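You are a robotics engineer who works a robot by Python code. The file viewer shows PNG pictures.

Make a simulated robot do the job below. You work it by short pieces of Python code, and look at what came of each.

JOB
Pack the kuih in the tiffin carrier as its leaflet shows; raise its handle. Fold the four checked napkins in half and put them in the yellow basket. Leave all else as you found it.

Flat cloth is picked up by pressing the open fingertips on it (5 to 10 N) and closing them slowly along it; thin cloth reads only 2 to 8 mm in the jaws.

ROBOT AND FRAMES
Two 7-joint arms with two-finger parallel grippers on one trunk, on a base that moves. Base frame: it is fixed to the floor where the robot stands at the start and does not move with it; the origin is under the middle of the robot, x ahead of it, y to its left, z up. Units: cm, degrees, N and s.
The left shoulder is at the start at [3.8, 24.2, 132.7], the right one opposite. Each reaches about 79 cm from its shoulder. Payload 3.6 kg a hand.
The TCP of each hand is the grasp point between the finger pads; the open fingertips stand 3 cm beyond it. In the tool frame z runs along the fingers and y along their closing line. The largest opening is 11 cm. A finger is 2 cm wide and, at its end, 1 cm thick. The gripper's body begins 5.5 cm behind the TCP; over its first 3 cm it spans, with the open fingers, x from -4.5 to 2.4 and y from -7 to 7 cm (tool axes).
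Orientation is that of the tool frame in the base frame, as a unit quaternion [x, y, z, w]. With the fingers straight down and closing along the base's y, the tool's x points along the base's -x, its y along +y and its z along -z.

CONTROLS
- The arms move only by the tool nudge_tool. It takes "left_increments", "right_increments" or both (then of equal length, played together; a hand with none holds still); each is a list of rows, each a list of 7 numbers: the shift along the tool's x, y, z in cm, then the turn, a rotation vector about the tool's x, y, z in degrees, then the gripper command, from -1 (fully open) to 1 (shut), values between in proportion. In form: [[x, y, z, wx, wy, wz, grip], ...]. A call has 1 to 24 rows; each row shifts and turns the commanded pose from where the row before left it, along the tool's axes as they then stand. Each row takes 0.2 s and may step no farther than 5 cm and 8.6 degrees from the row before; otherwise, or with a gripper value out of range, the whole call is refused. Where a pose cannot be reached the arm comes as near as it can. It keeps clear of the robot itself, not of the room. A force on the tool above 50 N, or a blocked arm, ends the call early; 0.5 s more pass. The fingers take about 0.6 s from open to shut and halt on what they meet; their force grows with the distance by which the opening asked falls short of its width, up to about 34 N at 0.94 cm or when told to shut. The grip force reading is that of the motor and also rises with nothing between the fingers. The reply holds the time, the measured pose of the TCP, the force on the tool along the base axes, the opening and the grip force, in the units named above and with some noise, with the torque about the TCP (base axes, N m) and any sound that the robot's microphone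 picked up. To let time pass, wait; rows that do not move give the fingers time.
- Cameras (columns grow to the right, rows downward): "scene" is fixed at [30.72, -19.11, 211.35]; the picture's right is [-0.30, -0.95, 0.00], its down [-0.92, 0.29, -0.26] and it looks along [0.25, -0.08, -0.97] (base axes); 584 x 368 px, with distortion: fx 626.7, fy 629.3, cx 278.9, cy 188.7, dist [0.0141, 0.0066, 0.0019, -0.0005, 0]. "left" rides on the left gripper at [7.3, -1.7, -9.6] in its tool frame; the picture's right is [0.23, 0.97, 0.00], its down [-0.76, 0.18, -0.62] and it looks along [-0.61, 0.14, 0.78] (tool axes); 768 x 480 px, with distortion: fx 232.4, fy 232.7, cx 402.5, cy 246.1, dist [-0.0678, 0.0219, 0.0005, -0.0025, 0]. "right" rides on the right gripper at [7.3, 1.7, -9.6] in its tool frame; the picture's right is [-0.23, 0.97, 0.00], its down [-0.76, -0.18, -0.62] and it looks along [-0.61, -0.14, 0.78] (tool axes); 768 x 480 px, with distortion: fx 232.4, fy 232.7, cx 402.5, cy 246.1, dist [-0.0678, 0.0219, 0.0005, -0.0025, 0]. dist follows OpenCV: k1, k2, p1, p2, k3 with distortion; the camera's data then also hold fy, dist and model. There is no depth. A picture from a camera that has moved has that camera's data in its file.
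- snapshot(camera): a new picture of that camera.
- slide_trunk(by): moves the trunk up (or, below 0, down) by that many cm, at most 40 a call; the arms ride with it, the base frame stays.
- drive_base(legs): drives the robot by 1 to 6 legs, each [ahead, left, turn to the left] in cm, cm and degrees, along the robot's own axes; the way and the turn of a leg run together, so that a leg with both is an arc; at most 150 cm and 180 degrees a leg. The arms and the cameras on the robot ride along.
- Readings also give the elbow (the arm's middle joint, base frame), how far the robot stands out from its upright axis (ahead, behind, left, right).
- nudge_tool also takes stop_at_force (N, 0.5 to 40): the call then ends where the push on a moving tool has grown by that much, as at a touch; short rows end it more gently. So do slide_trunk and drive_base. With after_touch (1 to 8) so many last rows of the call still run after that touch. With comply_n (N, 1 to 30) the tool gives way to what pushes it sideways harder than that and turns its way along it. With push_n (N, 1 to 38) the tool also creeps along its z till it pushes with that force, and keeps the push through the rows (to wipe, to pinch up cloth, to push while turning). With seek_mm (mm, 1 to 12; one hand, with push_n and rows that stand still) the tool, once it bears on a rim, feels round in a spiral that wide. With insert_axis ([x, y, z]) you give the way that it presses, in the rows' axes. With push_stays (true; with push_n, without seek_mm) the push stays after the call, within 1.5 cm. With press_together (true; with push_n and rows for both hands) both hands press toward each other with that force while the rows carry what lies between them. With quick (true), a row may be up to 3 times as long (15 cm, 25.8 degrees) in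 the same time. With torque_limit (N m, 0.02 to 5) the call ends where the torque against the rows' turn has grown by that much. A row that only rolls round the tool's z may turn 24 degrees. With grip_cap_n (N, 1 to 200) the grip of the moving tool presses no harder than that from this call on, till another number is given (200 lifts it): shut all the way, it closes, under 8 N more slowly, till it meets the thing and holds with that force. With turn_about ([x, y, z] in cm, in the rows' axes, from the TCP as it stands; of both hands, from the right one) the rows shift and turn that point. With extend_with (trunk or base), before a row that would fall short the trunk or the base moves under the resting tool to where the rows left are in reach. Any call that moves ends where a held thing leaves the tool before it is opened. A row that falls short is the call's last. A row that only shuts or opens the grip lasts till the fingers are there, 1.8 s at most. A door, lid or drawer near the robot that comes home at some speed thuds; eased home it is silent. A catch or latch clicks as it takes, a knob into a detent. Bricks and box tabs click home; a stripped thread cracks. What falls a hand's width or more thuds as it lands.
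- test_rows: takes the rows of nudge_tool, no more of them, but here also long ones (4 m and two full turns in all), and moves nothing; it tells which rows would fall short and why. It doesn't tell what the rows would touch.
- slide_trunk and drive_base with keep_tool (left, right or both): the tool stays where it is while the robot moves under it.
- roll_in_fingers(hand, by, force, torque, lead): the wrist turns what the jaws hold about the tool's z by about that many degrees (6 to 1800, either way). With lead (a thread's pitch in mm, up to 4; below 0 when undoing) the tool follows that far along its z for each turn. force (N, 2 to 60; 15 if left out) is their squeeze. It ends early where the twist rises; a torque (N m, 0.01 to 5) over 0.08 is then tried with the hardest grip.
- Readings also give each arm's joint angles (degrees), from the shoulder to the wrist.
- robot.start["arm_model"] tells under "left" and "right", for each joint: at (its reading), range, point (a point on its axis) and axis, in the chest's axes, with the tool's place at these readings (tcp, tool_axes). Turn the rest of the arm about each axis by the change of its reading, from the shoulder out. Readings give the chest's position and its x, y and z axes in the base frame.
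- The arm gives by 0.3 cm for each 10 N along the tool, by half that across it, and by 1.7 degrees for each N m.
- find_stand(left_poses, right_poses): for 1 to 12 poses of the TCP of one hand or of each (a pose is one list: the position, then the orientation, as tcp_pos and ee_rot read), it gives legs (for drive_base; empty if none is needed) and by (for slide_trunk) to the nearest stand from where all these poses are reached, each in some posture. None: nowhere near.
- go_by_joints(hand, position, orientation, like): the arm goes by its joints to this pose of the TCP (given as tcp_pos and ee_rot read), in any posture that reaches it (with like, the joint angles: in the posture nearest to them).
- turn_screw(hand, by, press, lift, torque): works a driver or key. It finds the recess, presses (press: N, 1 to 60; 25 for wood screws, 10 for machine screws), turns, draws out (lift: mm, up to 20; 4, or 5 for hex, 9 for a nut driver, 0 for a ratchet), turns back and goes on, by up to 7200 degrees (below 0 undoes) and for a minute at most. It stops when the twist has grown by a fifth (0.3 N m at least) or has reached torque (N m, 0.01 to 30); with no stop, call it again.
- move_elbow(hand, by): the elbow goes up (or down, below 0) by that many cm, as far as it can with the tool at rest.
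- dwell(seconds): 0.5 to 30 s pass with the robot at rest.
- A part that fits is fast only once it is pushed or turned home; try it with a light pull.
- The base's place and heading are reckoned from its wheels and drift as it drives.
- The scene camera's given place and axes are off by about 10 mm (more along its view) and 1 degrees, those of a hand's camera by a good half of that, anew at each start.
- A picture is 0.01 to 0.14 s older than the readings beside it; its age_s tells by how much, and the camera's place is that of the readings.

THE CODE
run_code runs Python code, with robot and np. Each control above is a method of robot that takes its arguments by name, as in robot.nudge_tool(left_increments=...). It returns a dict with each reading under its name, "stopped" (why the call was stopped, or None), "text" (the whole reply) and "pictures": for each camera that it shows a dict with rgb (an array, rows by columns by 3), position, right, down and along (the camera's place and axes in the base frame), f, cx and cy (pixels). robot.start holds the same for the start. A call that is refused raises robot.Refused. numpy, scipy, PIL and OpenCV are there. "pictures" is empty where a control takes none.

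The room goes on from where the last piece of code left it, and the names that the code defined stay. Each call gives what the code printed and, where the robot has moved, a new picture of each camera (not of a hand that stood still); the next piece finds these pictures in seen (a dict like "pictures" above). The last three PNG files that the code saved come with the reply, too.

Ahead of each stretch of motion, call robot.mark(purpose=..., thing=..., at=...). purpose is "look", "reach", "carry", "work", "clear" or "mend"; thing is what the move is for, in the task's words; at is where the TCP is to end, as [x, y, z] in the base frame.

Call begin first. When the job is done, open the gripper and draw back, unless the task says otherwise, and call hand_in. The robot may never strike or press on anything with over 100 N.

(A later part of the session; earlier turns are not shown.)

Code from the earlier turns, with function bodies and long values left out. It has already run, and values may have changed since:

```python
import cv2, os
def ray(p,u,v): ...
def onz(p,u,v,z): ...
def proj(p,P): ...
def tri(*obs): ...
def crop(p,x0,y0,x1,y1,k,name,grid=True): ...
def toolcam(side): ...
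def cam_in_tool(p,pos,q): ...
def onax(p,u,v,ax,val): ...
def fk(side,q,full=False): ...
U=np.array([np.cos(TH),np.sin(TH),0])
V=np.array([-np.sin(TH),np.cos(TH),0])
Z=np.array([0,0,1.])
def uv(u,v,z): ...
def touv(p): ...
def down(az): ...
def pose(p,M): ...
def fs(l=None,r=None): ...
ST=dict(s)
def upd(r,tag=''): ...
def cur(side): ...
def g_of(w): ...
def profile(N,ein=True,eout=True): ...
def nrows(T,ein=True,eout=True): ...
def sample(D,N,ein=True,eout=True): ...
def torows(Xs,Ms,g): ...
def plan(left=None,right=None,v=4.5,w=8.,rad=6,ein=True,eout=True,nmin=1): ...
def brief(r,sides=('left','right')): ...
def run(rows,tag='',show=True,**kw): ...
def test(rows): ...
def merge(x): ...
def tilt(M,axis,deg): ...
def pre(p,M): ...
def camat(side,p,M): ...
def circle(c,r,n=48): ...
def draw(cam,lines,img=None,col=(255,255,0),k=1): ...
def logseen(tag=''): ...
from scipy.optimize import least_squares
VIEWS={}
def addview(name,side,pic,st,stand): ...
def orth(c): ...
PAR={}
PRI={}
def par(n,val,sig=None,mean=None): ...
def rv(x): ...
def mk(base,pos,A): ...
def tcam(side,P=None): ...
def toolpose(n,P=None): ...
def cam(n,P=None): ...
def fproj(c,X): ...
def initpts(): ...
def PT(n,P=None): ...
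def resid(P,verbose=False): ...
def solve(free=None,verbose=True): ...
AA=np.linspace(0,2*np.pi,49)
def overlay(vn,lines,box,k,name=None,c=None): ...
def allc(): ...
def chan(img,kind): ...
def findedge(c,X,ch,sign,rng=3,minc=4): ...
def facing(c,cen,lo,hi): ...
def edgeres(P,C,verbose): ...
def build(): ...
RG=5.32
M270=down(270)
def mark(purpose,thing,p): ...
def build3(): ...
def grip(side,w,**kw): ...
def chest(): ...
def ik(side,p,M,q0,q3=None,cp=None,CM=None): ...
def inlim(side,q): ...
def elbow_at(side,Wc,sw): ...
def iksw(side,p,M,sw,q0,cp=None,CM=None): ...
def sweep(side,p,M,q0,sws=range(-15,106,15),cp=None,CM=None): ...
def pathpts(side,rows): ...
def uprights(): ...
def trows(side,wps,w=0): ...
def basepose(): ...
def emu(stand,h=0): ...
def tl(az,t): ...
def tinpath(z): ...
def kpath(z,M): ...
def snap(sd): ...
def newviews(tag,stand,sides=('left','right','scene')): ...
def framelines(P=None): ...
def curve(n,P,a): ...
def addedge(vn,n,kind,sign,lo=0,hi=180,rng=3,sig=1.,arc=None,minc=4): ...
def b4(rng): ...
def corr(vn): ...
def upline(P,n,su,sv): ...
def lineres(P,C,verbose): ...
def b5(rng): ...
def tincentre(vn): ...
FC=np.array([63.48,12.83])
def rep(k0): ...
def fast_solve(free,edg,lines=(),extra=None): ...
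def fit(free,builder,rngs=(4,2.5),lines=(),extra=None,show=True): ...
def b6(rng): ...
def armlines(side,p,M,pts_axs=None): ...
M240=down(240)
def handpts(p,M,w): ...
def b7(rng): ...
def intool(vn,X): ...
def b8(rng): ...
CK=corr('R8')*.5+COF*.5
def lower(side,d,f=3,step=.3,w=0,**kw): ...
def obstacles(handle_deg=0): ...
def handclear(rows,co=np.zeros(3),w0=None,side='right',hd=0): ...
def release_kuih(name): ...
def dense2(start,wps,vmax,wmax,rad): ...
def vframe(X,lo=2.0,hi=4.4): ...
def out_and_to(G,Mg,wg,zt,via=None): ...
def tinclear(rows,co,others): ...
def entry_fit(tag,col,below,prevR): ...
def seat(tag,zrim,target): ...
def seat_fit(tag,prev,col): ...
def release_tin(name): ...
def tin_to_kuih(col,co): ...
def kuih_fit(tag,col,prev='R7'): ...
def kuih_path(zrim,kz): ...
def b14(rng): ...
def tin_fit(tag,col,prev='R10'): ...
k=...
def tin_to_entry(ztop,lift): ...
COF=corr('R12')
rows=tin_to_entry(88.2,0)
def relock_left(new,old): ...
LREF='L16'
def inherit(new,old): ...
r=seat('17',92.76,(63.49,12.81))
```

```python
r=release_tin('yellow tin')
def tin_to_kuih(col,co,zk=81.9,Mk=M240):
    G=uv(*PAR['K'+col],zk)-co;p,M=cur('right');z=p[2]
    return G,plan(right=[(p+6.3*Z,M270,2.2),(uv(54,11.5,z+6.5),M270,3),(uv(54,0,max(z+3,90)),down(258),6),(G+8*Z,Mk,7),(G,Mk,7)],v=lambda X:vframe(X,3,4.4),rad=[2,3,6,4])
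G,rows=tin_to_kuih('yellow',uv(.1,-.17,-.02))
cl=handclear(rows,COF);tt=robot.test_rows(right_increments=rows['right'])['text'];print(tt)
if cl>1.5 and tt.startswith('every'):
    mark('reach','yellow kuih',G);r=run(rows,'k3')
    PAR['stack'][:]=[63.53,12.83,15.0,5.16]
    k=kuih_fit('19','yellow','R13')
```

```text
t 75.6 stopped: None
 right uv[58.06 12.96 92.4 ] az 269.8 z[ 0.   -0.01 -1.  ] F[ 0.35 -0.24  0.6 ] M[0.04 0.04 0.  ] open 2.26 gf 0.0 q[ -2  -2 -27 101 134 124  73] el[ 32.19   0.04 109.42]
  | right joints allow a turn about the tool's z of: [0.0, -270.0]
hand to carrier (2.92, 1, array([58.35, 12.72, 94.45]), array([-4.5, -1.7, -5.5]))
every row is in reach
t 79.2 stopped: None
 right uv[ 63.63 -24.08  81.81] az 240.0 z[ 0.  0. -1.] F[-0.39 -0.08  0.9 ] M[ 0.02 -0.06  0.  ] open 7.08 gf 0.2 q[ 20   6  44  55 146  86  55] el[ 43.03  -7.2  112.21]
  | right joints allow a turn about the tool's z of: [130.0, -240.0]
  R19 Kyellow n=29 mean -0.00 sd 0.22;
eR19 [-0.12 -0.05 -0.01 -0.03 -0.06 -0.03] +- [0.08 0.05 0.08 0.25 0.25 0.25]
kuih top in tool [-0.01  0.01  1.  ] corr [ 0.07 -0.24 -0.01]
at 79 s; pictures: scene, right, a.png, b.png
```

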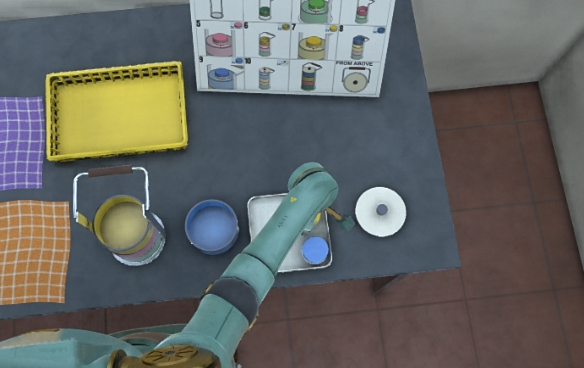

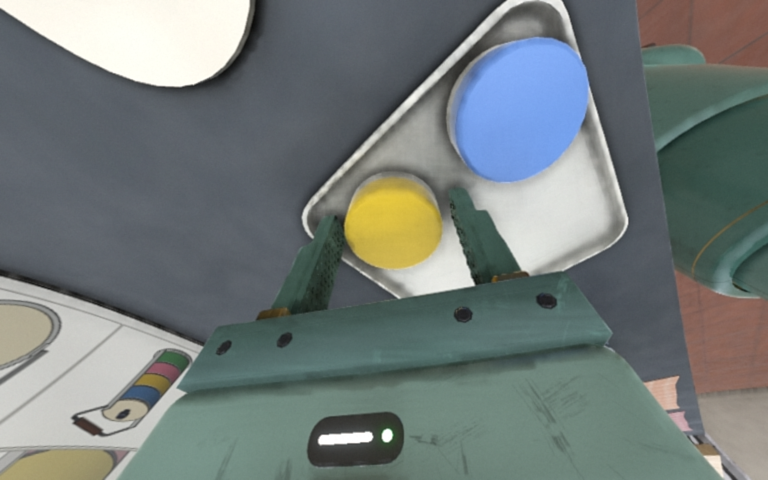

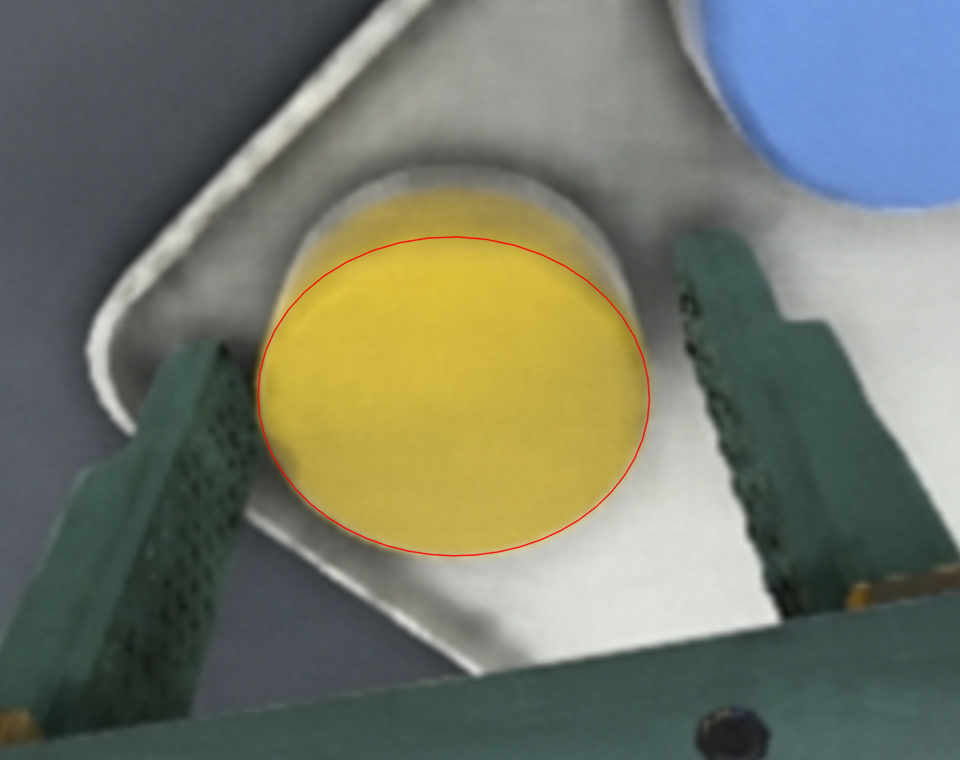

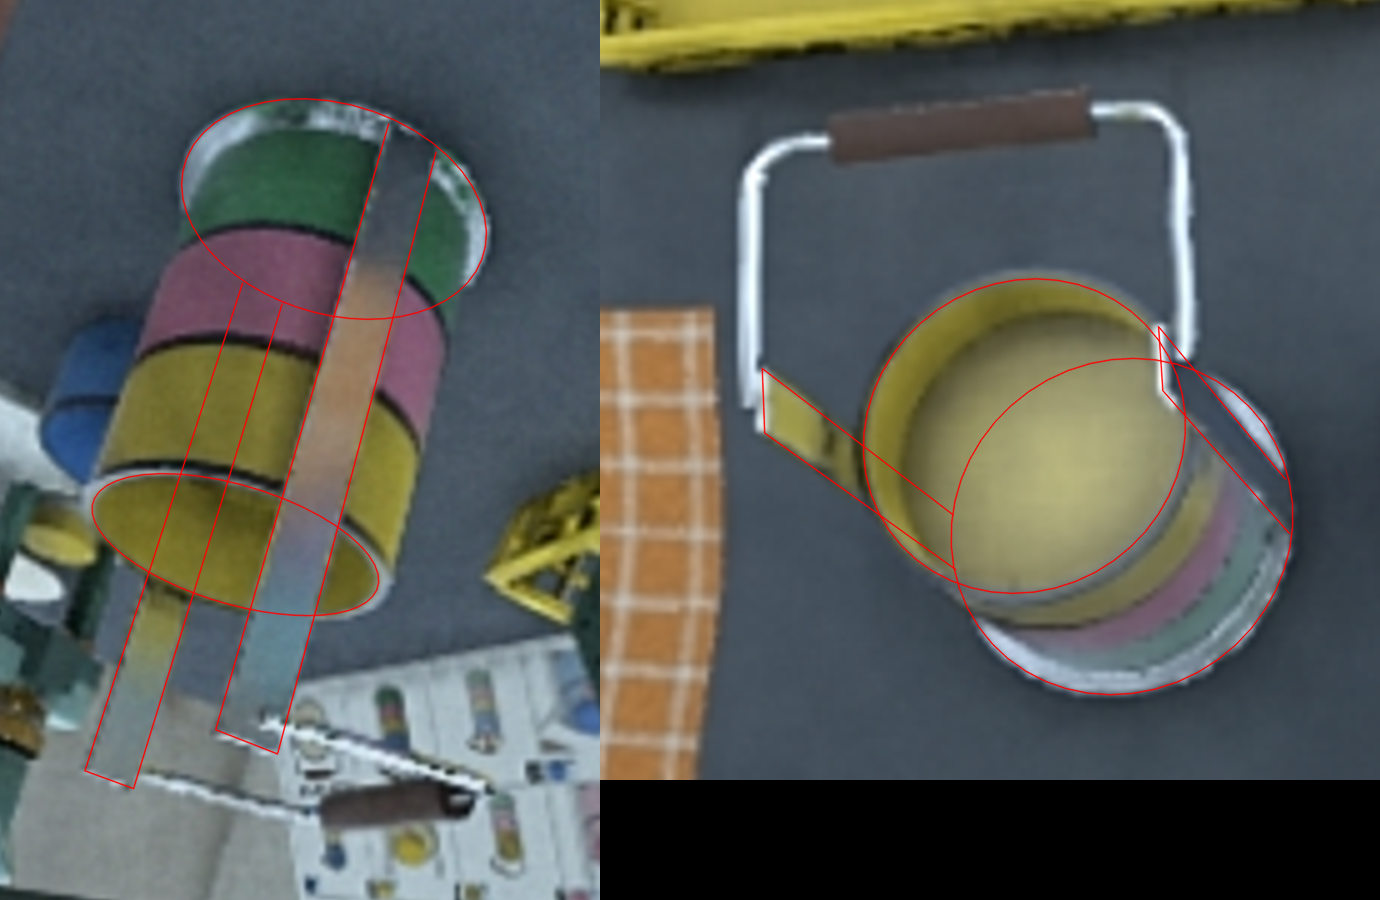

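```python
def kuih_path(zrim,kz,M0=M240):
    p,M=cur('right');ze=zrim+4.9+kz
    zt=zrim-.45+(kz-1.6)
    return plan(right=[(p+7*Z,M0,0),(uv(54,-2,ze),M240,0),(uv(54.3,12.85,ze)-CK,M240,0),(uv(63.5,12.85,ze)-CK,M240,0),(uv(63.5,12.85,0)-CK*[1,1,0]+(zt+1.3)*Z,M240,0)],v=lambda X:vframe(X,1.9,4.4),rad=[4,6,3,1.2])
r=run({'right':[[0,0,0,0,0,0,g_of(6.2)],[0,0,0,0,0,0,1]]},grip_cap_n=6.5)
rows=kuih_path(92.76,k[2]);print(len(rows['right']))
cl=handclear(rows,CK,5.4);tt=robot.test_rows(right_increments=rows['right'])['text'];print(tt)
if cl>.9 and tt.startswith('every') and 5<r['right_opening']<5.7:
    mark('carry','yellow kuih',uv(63.5,12.85,91.9))
    r=run(rows,'k3in')
    if not r['stopped']: r=lower('right',2.0,2.5)
```

```text
t 80.8 stopped: None
 right uv[ 63.62 -24.04  81.82] az 240.0 z[-0.  0. -1.] F[0.24 0.35 0.6 ] M[-0.03  0.04  0.01] open 5.37 gf 5.2 q[ 20   6  44  55 145  86  55] el[ 43.03  -7.2  112.21]
  | right joints allow a turn about the tool's z of: [130.0, -240.0]
21
hand to carrier (1.08, 19, array([63.5 , 12.85, 94.5 ]), array([-4.5,  1.7, -5.5]))
every row is in reach
t 85.4 stopped: None
 right uv[63.13 13.07 93.04] az 240.1 z[-0.  0. -1.] F[-0.25  0.26 -0.9 ] M[-0.03 -0.03  0.  ] open 5.34 gf 4.5 q[  7  -3 -25  93 136 124 102] el[ 37.05   0.82 110.08]
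  | right joints allow a turn about the tool's z of: [0.0, -300.0]
t 87.1 stopped: stopped in row 6 (right hand): the force on the tool changed by as much as was asked; the commanded pose now lies on the row's line, as far along as the tool got
 right uv[63.14 13.08 91.88] az 240.1 z[-0.  0. -1.] F[0.18 0.14 0.6 ] M[ 0.03 -0.    0.01] open 5.34 gf 4.7 q[  7  -4 -23  91 137 120 102] el[ 36.74   1.37 110.1 ]
  | right joints allow a turn about the tool's z of: [0.0, -300.0]
  | stopped in row 6 (right hand): the force on the tool changed by as much as was asked; the commanded pose now lies on the row's line, as far along as the tool got
at 87 s; pictures: scene, right
```

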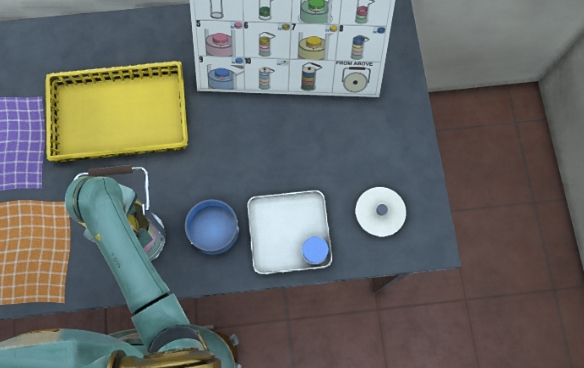

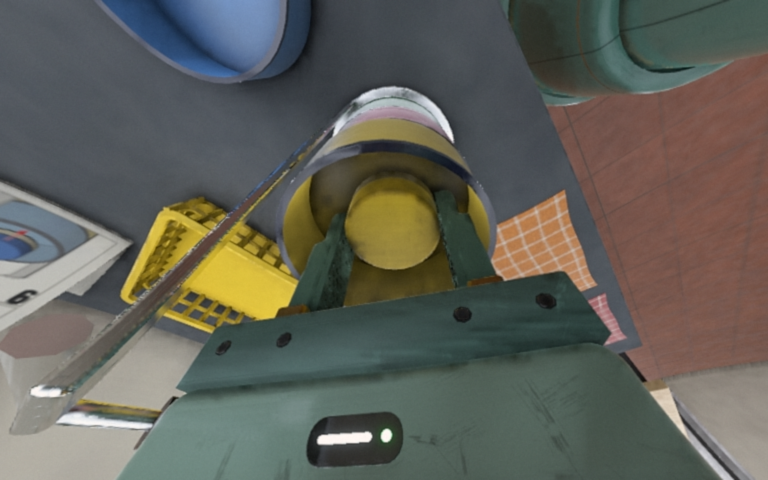

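```python
r=release_kuih('yellow kuih')
G=uv(PAR['Tblue'][0]-RG,PAR['Tblue'][1],82.7)-uv(.18,-.22,.08)
p,M=cur('right');q=touv(p)
rows=plan(right=[(p+6.6*Z,M,6.15),(uv(54,q[1],q[2]+6.9),M,6.15),(uv(54.5,1,q[2]+5),down(255),4.5),(G+8*Z,M270,3.2),(G,M270,3.2)],v=vframe,rad=[2,3.5,5,4])
cl=handclear(rows,CK);tt=robot.test_rows(right_increments=rows['right'])['text'];print(len(rows['right']),tt)
if cl>.9 and tt.startswith('every'):
    mark('reach','blue tin',G);r=run(rows,'t4');k=tin_fit('20','blue','R4')
```

```text
t 87.7 stopped: None
 right uv[63.06 13.09 91.72] az 240.1 z[-0. -0. -1.] F[0.18 0.14 0.5 ] M[-0.01  0.03  0.  ] open 6.15 gf 0.0 q[  6  -5 -23  90 137 120 102] el[ 36.59   1.43 110.11]
  | right joints allow a turn about the tool's z of: [0.0, -300.0]
hand to carrier (1.11, 2, array([63.34, 12.82, 95.27]), array([-4.5,  1.7, -5.5]))
17 every row is in reach
t 91.7 stopped: None
 right uv[57.69 -3.49 82.6 ] az 270.2 z[ 0.  0. -1.] F[0.  0.  0.6] M[0.02 0.   0.01] open 3.42 gf 0.0 q[ -6   0   3  88 151  96  58] el[ 29.8   -2.17 109.4 ]
  | right joints allow a turn about the tool's z of: [10.0, -240.0]
  R20 Tblue n=25 mean 0.07 sd 0.23;  R20 Bblue n=12 mean -0.18 sd 0.18;
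eR20 [ 0.14 -0.02  0.05  0.05 -0.18 -0.09] +- [0.05 0.03 0.06 0.23 0.24 0.25]
rim in tool [ 0.08 -5.14 -0.15] [ 0.36 -0.14  0.05]
at 92 s; pictures: scene, right, a.png, b.png
```

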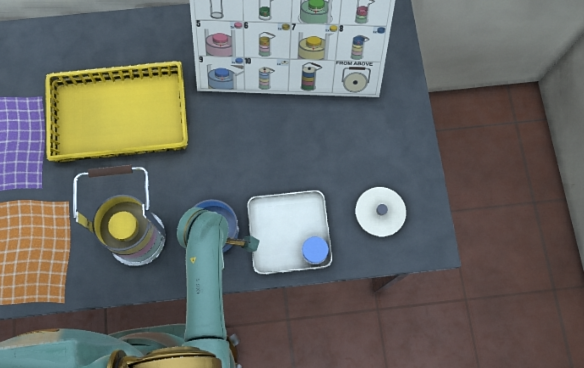

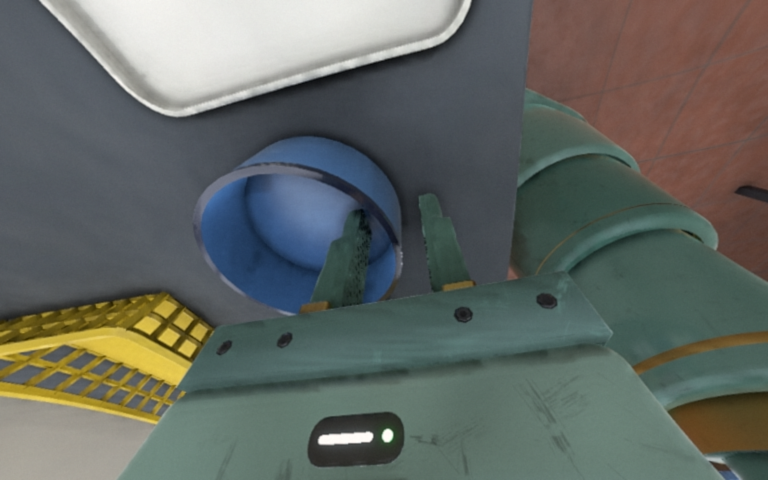

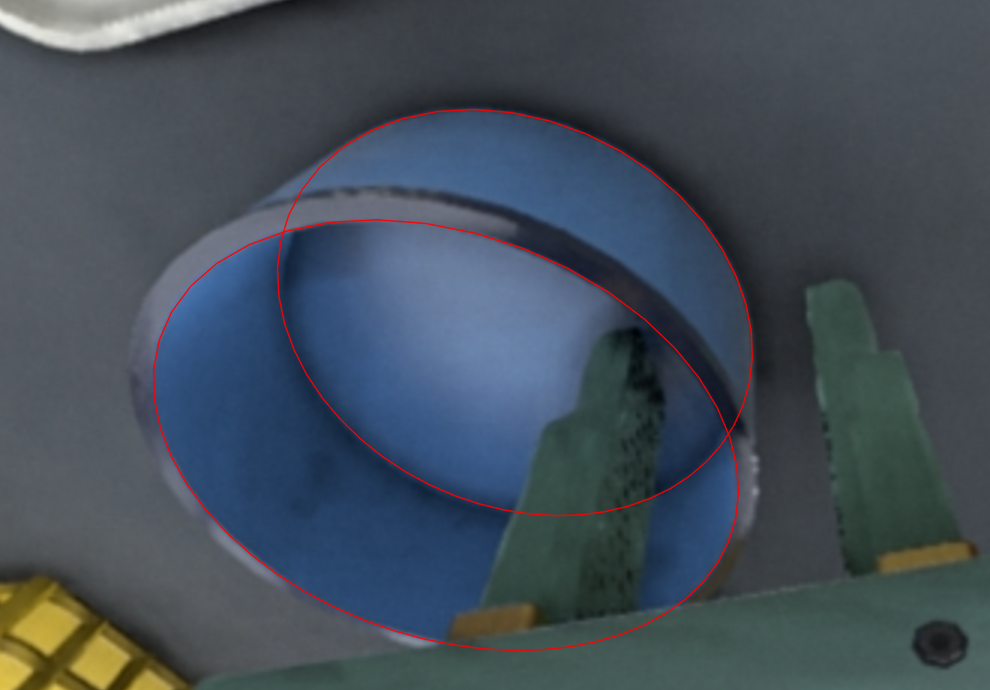

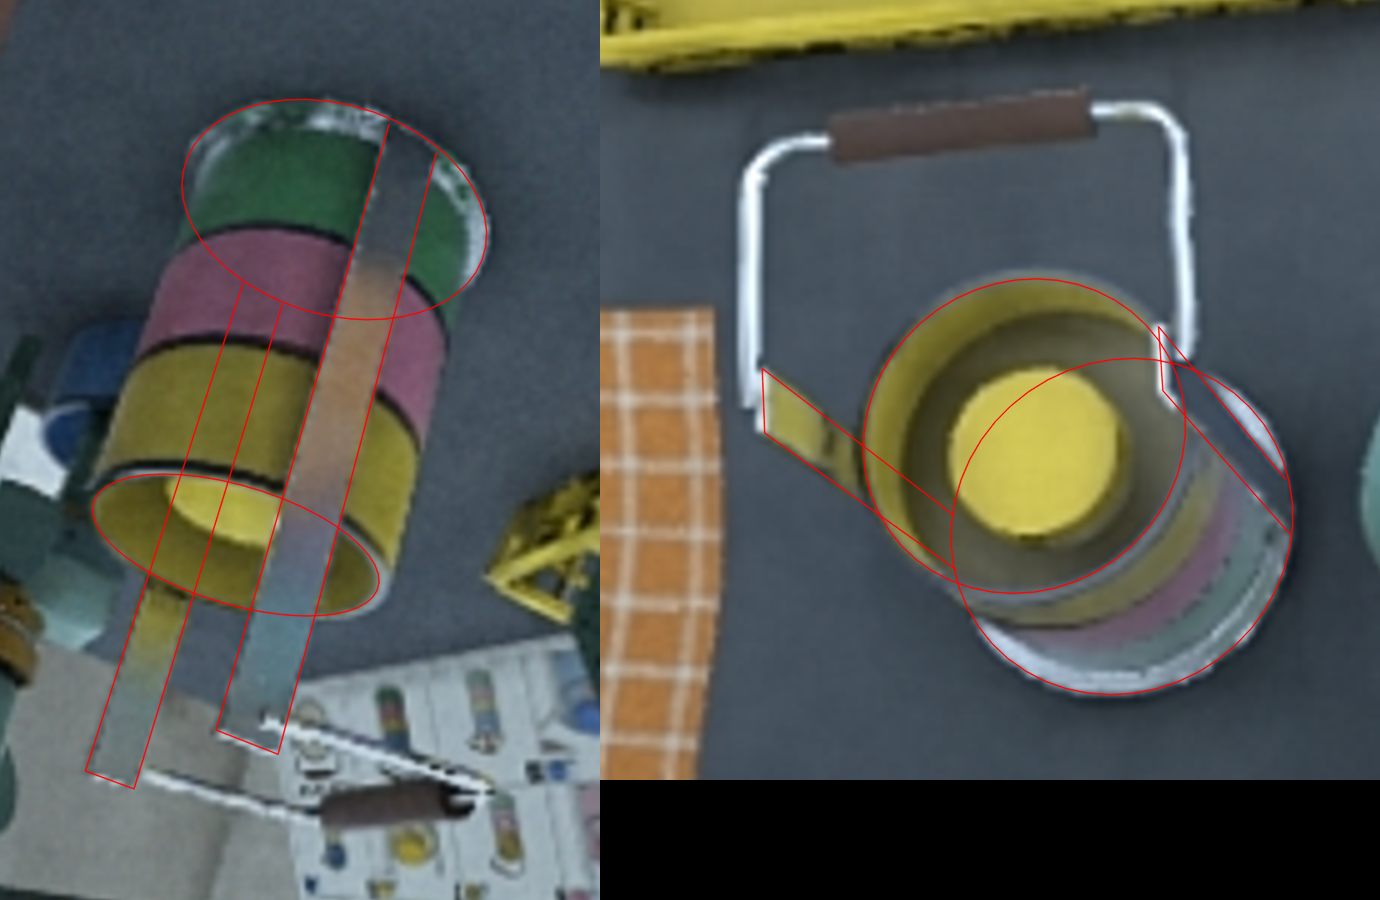

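```python
r=run({'right':[[float(k[0])+.04,float(k[1])+5.31,0,0,0,0,g_of(2)],[0,0,0,0,0,0,1]]},grip_cap_n=200)
COF=corr('R18')*.5+corr('R17')*.5
p,M=cur('right');ze=92.9+6.9
E=uv(FC[0]-5.5-5.31,FC[1]-.03,ze)-COF
rows=plan(right=[(p+5*Z,M270,0),(uv(49.5,0,ze),M270,0),(uv(49.3,12.3,ze-.2),M270,0),(E,M270,0)],v=lambda X:np.interp(np.hypot(X@U-52,X@V-12.85),[3,14],[2.6,4.2]),rad=[3,5,2.5])
a=tinclear(rows,COF,dict(stack=(FC,92.9)));b=handclear(rows,COF);tt=robot.test_rows(right_increments=rows['right'])['text'];print(tt)
if a>1.2 and b>1.5 and tt.startswith('every'):
    mark('carry','blue tin',uv(58.2,12.85,97.3));r=run(rows,'t4e');entry_fit('21','blue','yellow','R17')
```

```text
t 92.5 stopped: None
 right uv[57.51 -3.66 82.65] az 270.2 z[-0.  0. -1.] F[-0.39 -0.08  1.4 ] M[0.   0.14 0.  ] open 0.32 gf 33.4 q[ -7   0   3  88 151  96  58] el[ 29.66  -2.16 109.38]
  | right joints allow a turn about the tool's z of: [10.0, -240.0]
tin to carrier 1.79
 over stack min gap 2.0
hand to carrier (7.09, 0, array([57.74, -3.91, 83.28]), array([-4.5, -1.7, -5.5]))
every row is in reach
t 95.2 stopped: None
 right uv[52.57 13.1  99.55] az 269.8 z[-0. -0. -1.] F[ 0.12 -0.08 -0.8 ] M[ 0.04  0.08 -0.01] open 0.32 gf 34.2 q[ -6   3 -34 122 115 152  60] el[ 29.81  -2.25 109.41]
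  | right joints allow a turn about the tool's z of: [10.0, -280.0]
  R21 HR21 n=22 mean 0.35 sd 1.46;  R21 stack n=7 mean -0.20 sd 0.35;  L21 IR21 n=14 mean 0.17 sd 0.40;  L21 HR21 n=11 mean 0.23 sd 0.19;  S21 HR21 n=15 mean -0.16 sd 0.31;
eR21 [ 0.02 -0.11  0.19  0.64 -0.44 -0.09] +- [0.12 0.07 0.11 0.47 0.24 0.26]
heldR21 [-0.09 -5.46 -0.19  0.21  1.15] +- [0.04 0.12 0.1  0.61 0.53]
(array([58.31, 12.89, 99.94]), array([ 0.01, -0.01, -1.  ])) corr [ 0.29 -0.25  0.19]
at 95 s; pictures: scene, right, a.png, b.png
```

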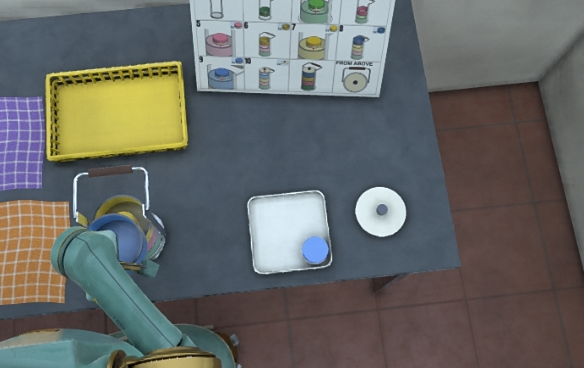

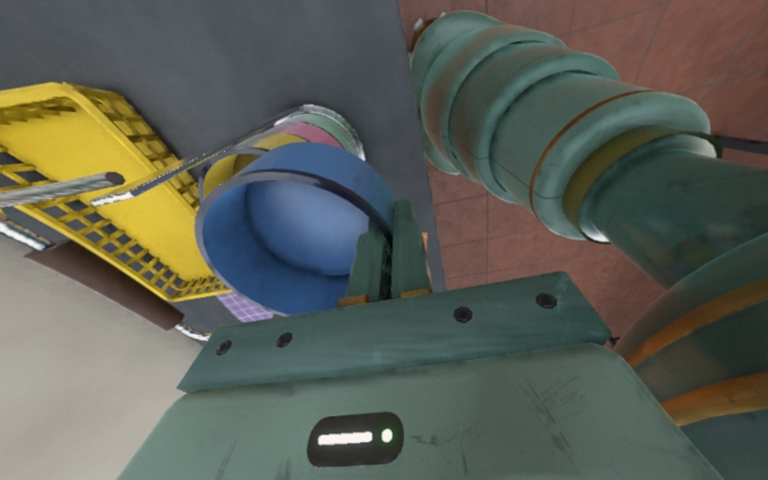

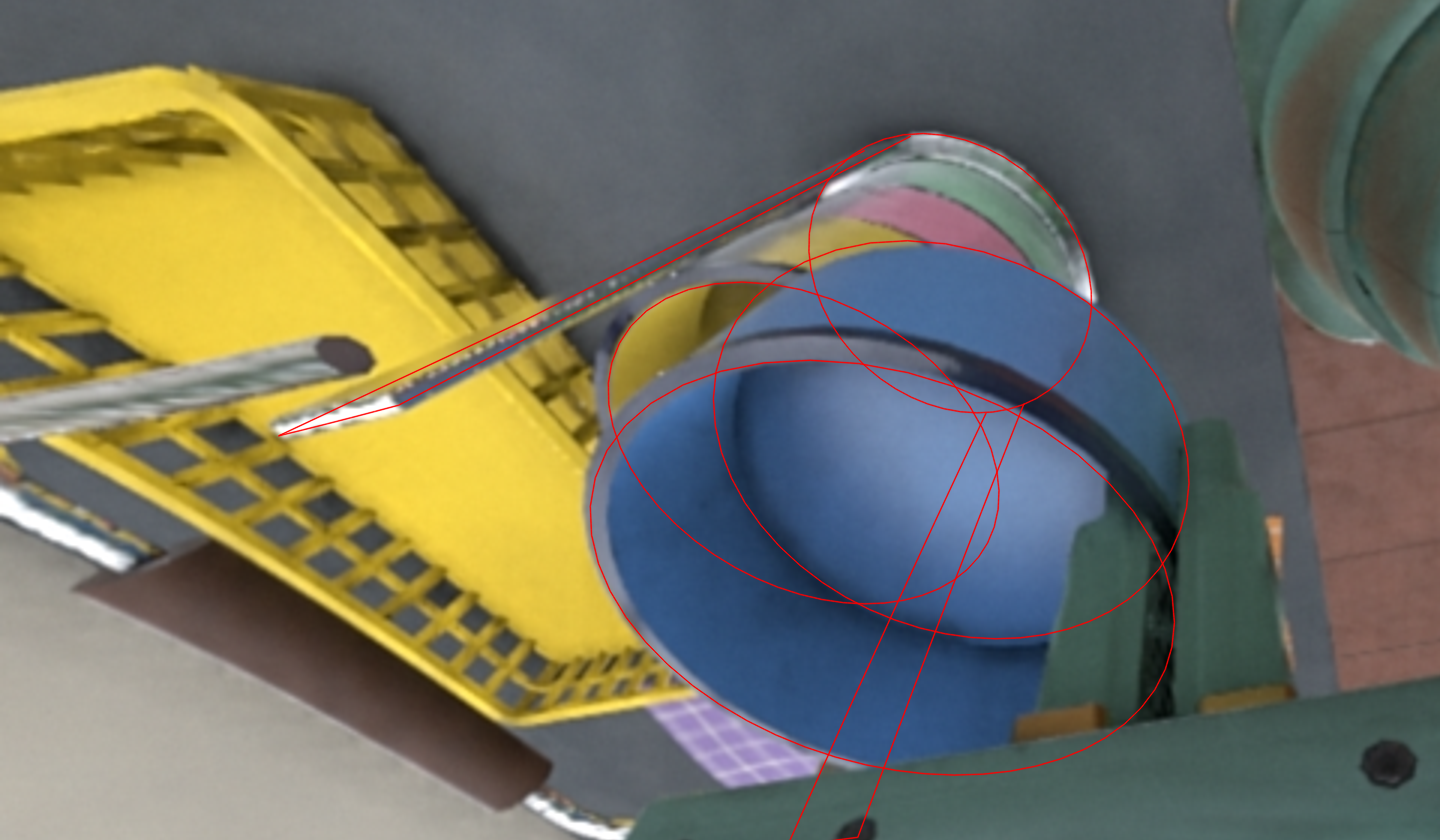

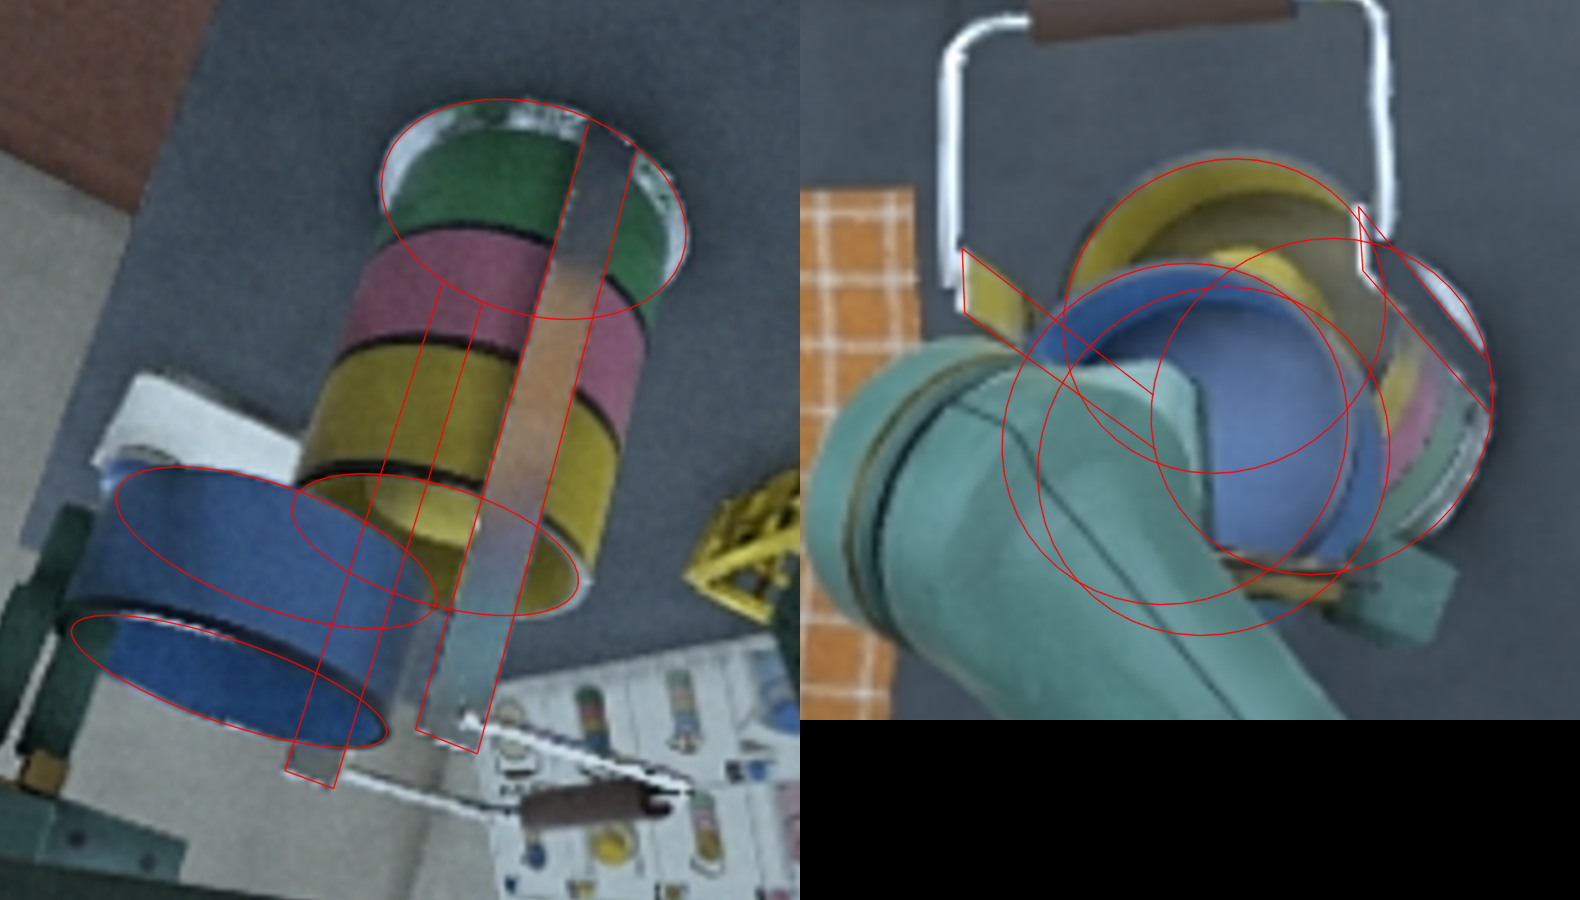

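```python
chan0=chan
def chan(img,kind):
    return np.maximum(chan0(img,kind),12) if kind=='blue' else chan0(img,kind)
PAR['heldR21']=np.array([-.05,-5.31,-.16,0,0]);PAR['eR21']=PAR['eR17'].copy()
def b(rng):
    addedge('R21','HR21','blue',-1,0,180,rng+1,1.5,arc=(225,70));addedge('R21','stack','yellow',-1,0,180,rng+1,1.5,arc=(275,335))
    addedge('L21','IR21','blue',-1,0,50,rng,.7);addedge('L21','HR21','blue',-1,0,180,rng,.7,arc=(270,350));addedge('S21','HR21','blue',-1,0,180,3,.7,arc=(290,40))
fit(['eR21','heldR21'],b);print(tincentre('R21'),touv(corr('R21')))
overlay('R21',[curve('HR21',PAR,AA),curve('IR21',PAR,AA),curve('stack',PAR,AA)]+framelines(),(0,60,480,340),3,'a.png')
```

```text
R21 HR21 n=26 mean 0.22 sd 0.61;  R21 stack n=7 mean -0.48 sd 0.23;  L21 IR21 n=14 mean 0.05 sd 0.54;  L21 HR21 n=11 mean 0.02 sd 0.18;  S21 HR21 n=15 mean -0.21 sd 0.20;
eR21 [-0.06 -0.1   0.34  0.47 -0.43 -0.04] +- [0.09 0.06 0.08 0.37 0.23 0.29]
heldR21 [-0.19 -5.34 -0.11 -0.12  0.21] +- [0.03 0.08 0.08 0.5  0.42]
(array([ 58.11,  12.99, 100.02]), array([ 0.  ,  0.01, -1.  ])) [ 0.21 -0.25  0.34]
at 95 s; pictures: a.png
```

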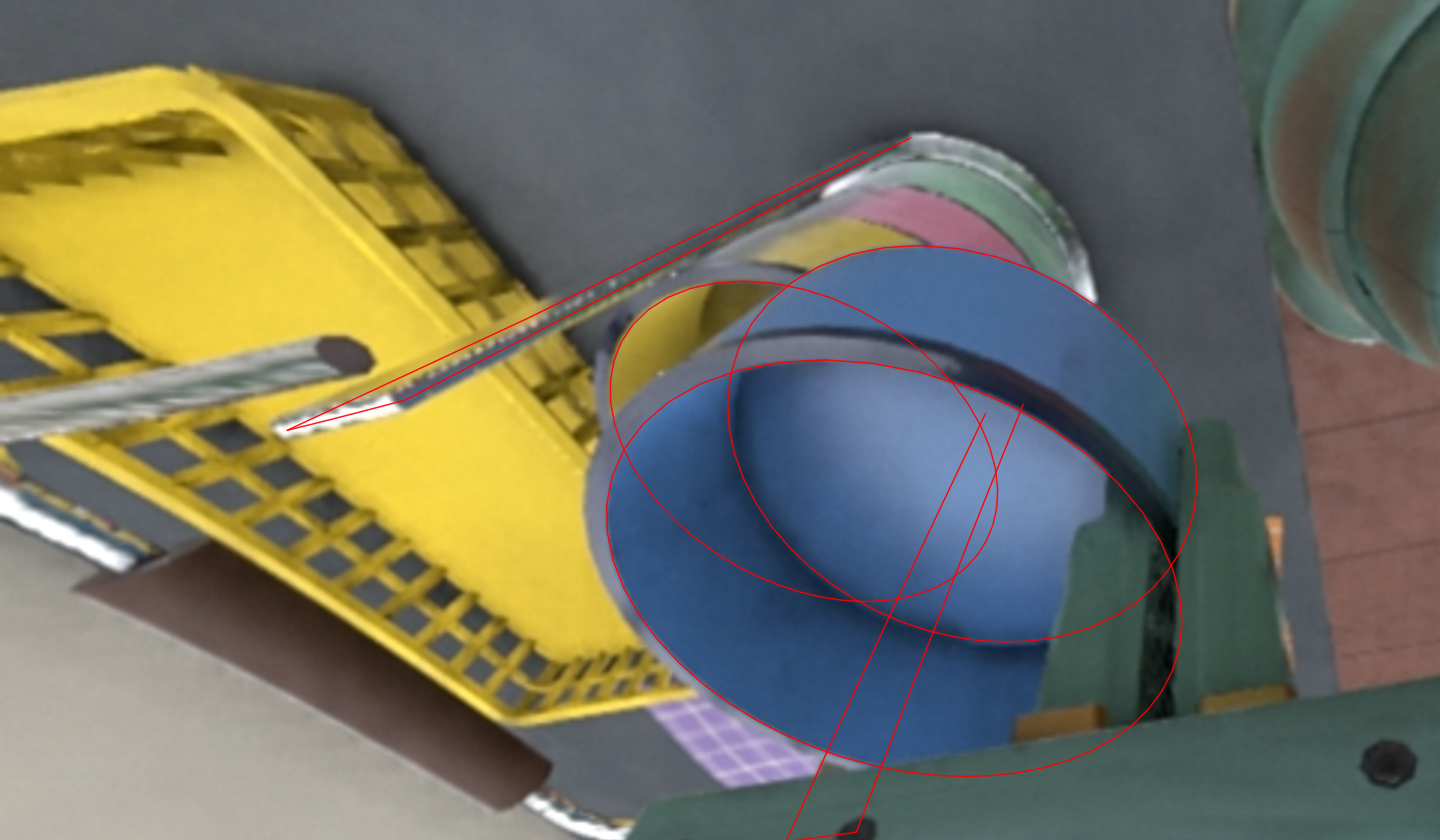

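```python
r=seat('21',97.46,(63.5,12.83))
seat_fit('22','21','blue')
```

```text
t 98.9 stopped: stopped in row 15 (right hand): the force on the tool changed by as much as was asked; the commanded pose now lies on the row's line, as far along as the tool got
 right uv[57.96 12.93 97.05] az 269.8 z[ 0.01  0.   -1.  ] F[0.63 0.43 1.2 ] M[-0.02  0.06  0.02] open 0.32 gf 33.7 q[ -1  -3 -26 110 123 140  62] el[ 32.52   0.53 109.39]
  | right joints allow a turn about the tool's z of: [0.0, -270.0]
  | stopped in row 15 (right hand): the force on the tool changed by as much as was asked; the commanded pose now lies on the row's line, as far along as the tool got
  R22 HR22 n=25 mean 0.02 sd 0.32;  R22 base n=8 mean -0.10 sd 0.29;  L22 HR22 n=4 mean -0.09 sd 0.48;  S22 HR22 n=11 mean 0.05 sd 0.13;
eR22 [-0.06 -0.14  0.32  0.5  -0.5  -0.04] +- [0.07 0.08 0.1  0.22 0.23 0.25]
heldR22 [-0.19 -5.32 -0.12  0.08  0.23] +- [0.03 0.06 0.06 0.6  0.53]
(array([63.5 , 12.78, 97.55]), array([ 0.01,  0.01, -1.  ])) corr [ 0.21 -0.3   0.32]
at 99 s; pictures: scene, right, a.png, b.png
```

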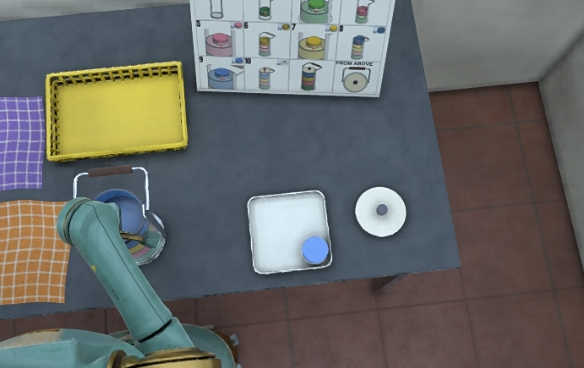

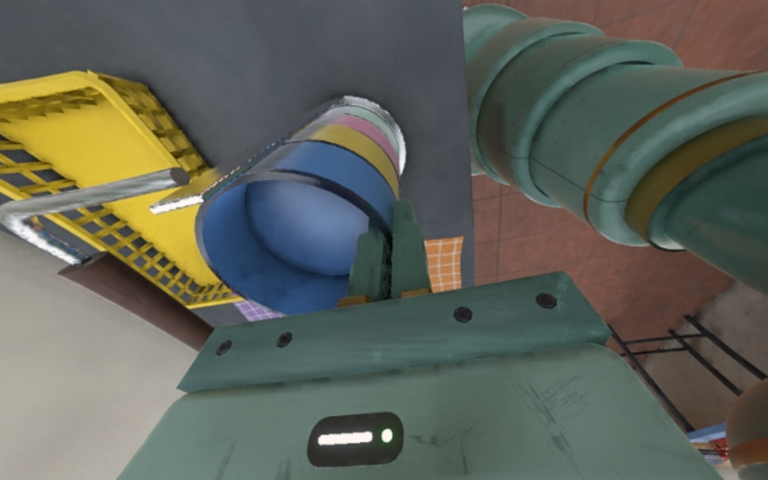

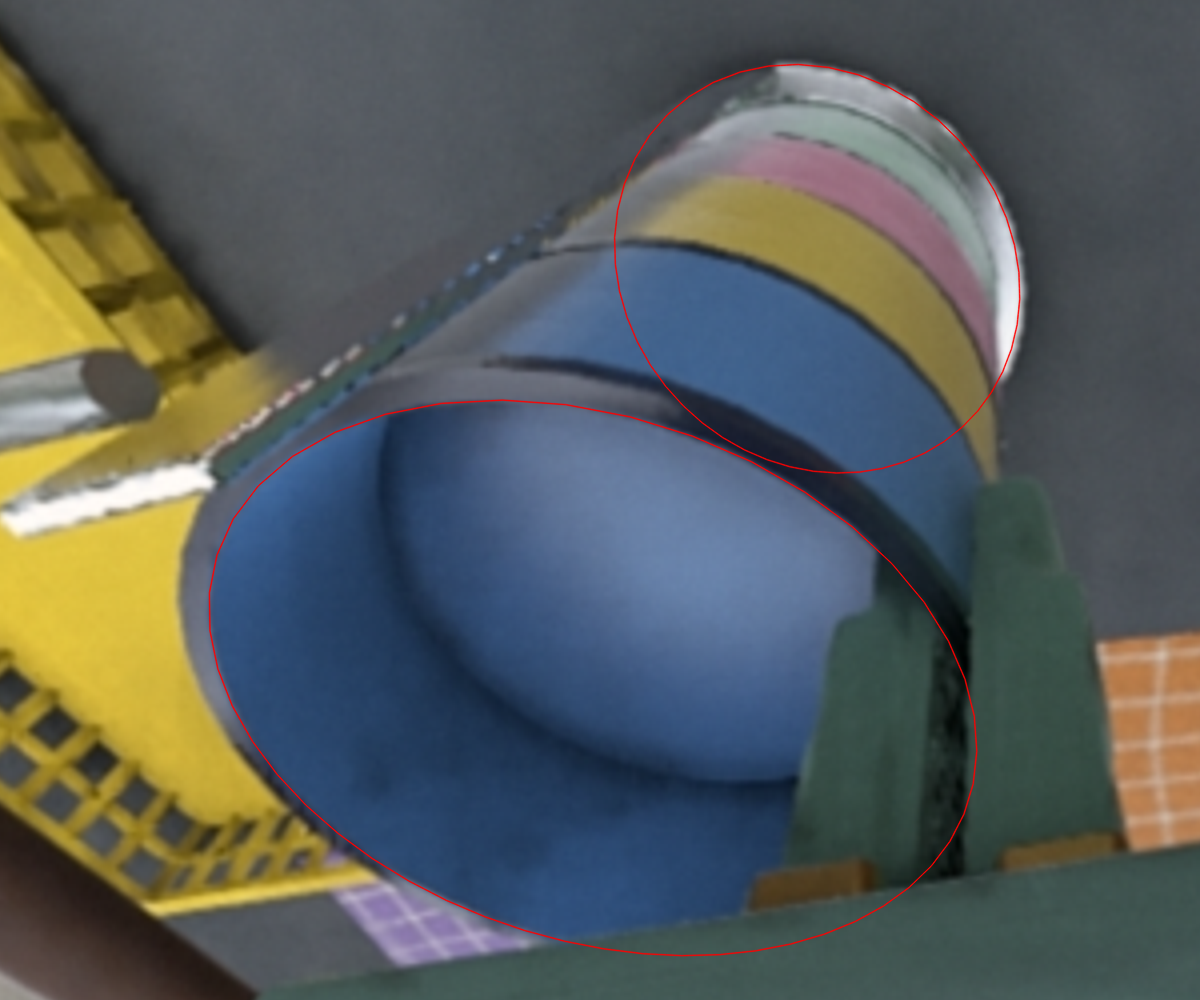

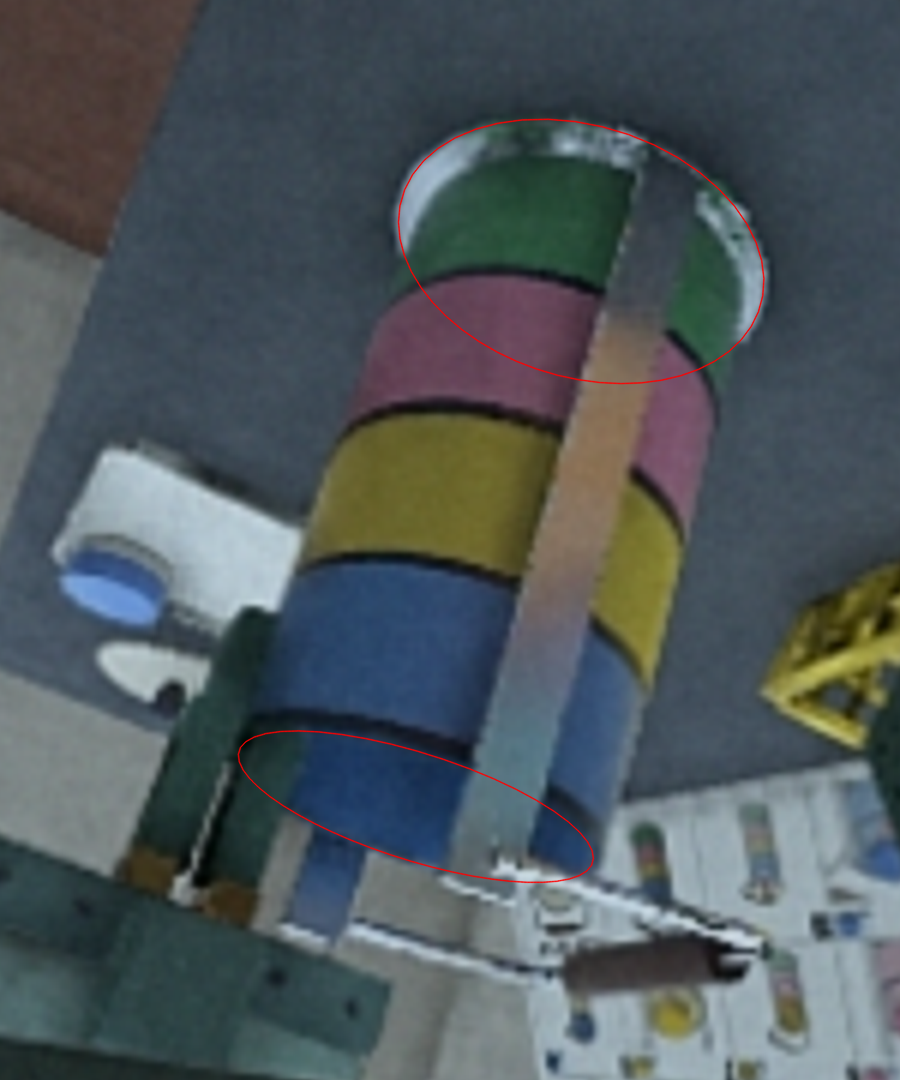

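```python
r=release_tin('blue tin')
def tin_to_kuih(col,co,zk=81.9,Mk=M240):
    G=uv(*PAR['K'+col],zk)-co;p,M=cur('right');z=p[2]
    return G,plan(right=[(p+5.8*Z,M270,2.2),(uv(54.5,11.5,z+5.8),M270,3),(uv(54.5,0,z+1),down(258),6),(G+8*Z,Mk,7),(G,Mk,7)],v=lambda X:vframe(X,2.8,4.4),rad=[1.8,3,6,4])
G,rows=tin_to_kuih('blue',uv(.08,-.2,.03),82.25)
cl=handclear(rows,COF);tt=robot.test_rows(right_increments=rows['right'])['text'];print(tt)
if cl>1.5 and tt.startswith('every'):
    mark('reach','blue kuih',G);r=run(rows,'k4')
    PAR['stack'][:]=[63.52,12.82,19.72,5.16]
    k=kuih_fit('23','blue','R19')
```

```text
t 100.0 stopped: None
 right uv[57.9  12.84 96.96] az 269.8 z[ 0.  0. -1.] F[0.29 0.06 0.2 ] M[0.   0.04 0.  ] open 2.23 gf 0.1 q[ -1  -3 -26 110 123 140  62] el[ 32.43   0.5  109.41]
  | right joints allow a turn about the tool's z of: [0.0, -270.0]
hand to carrier (3.75, 0, array([58.13, 12.59, 97.21]), array([ 2.4 , -4.34, -5.5 ]))
every row is in reach
t 103.6 stopped: None
 right uv[ 55.71 -24.61  82.18] az 240.0 z[-0.  0. -1.] F[0.27 0.16 0.4 ] M[-0.02  0.04  0.  ] open 7.05 gf 0.1 q[  7   1  47  73 148  94  46] el[ 36.33  -4.94 109.9 ]
  | right joints allow a turn about the tool's z of: [150.0, -230.0]
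  R23 Kblue n=29 mean 0.02 sd 0.25;
eR23 [-0.13 -0.01  0.04 -0.04 -0.06 -0.03] +- [0.08 0.05 0.09 0.25 0.25 0.25]
kuih top in tool [0.05 0.08 1.42] corr [ 0.05 -0.18  0.04]
at 104 s; pictures: scene, right, a.png, b.png
```

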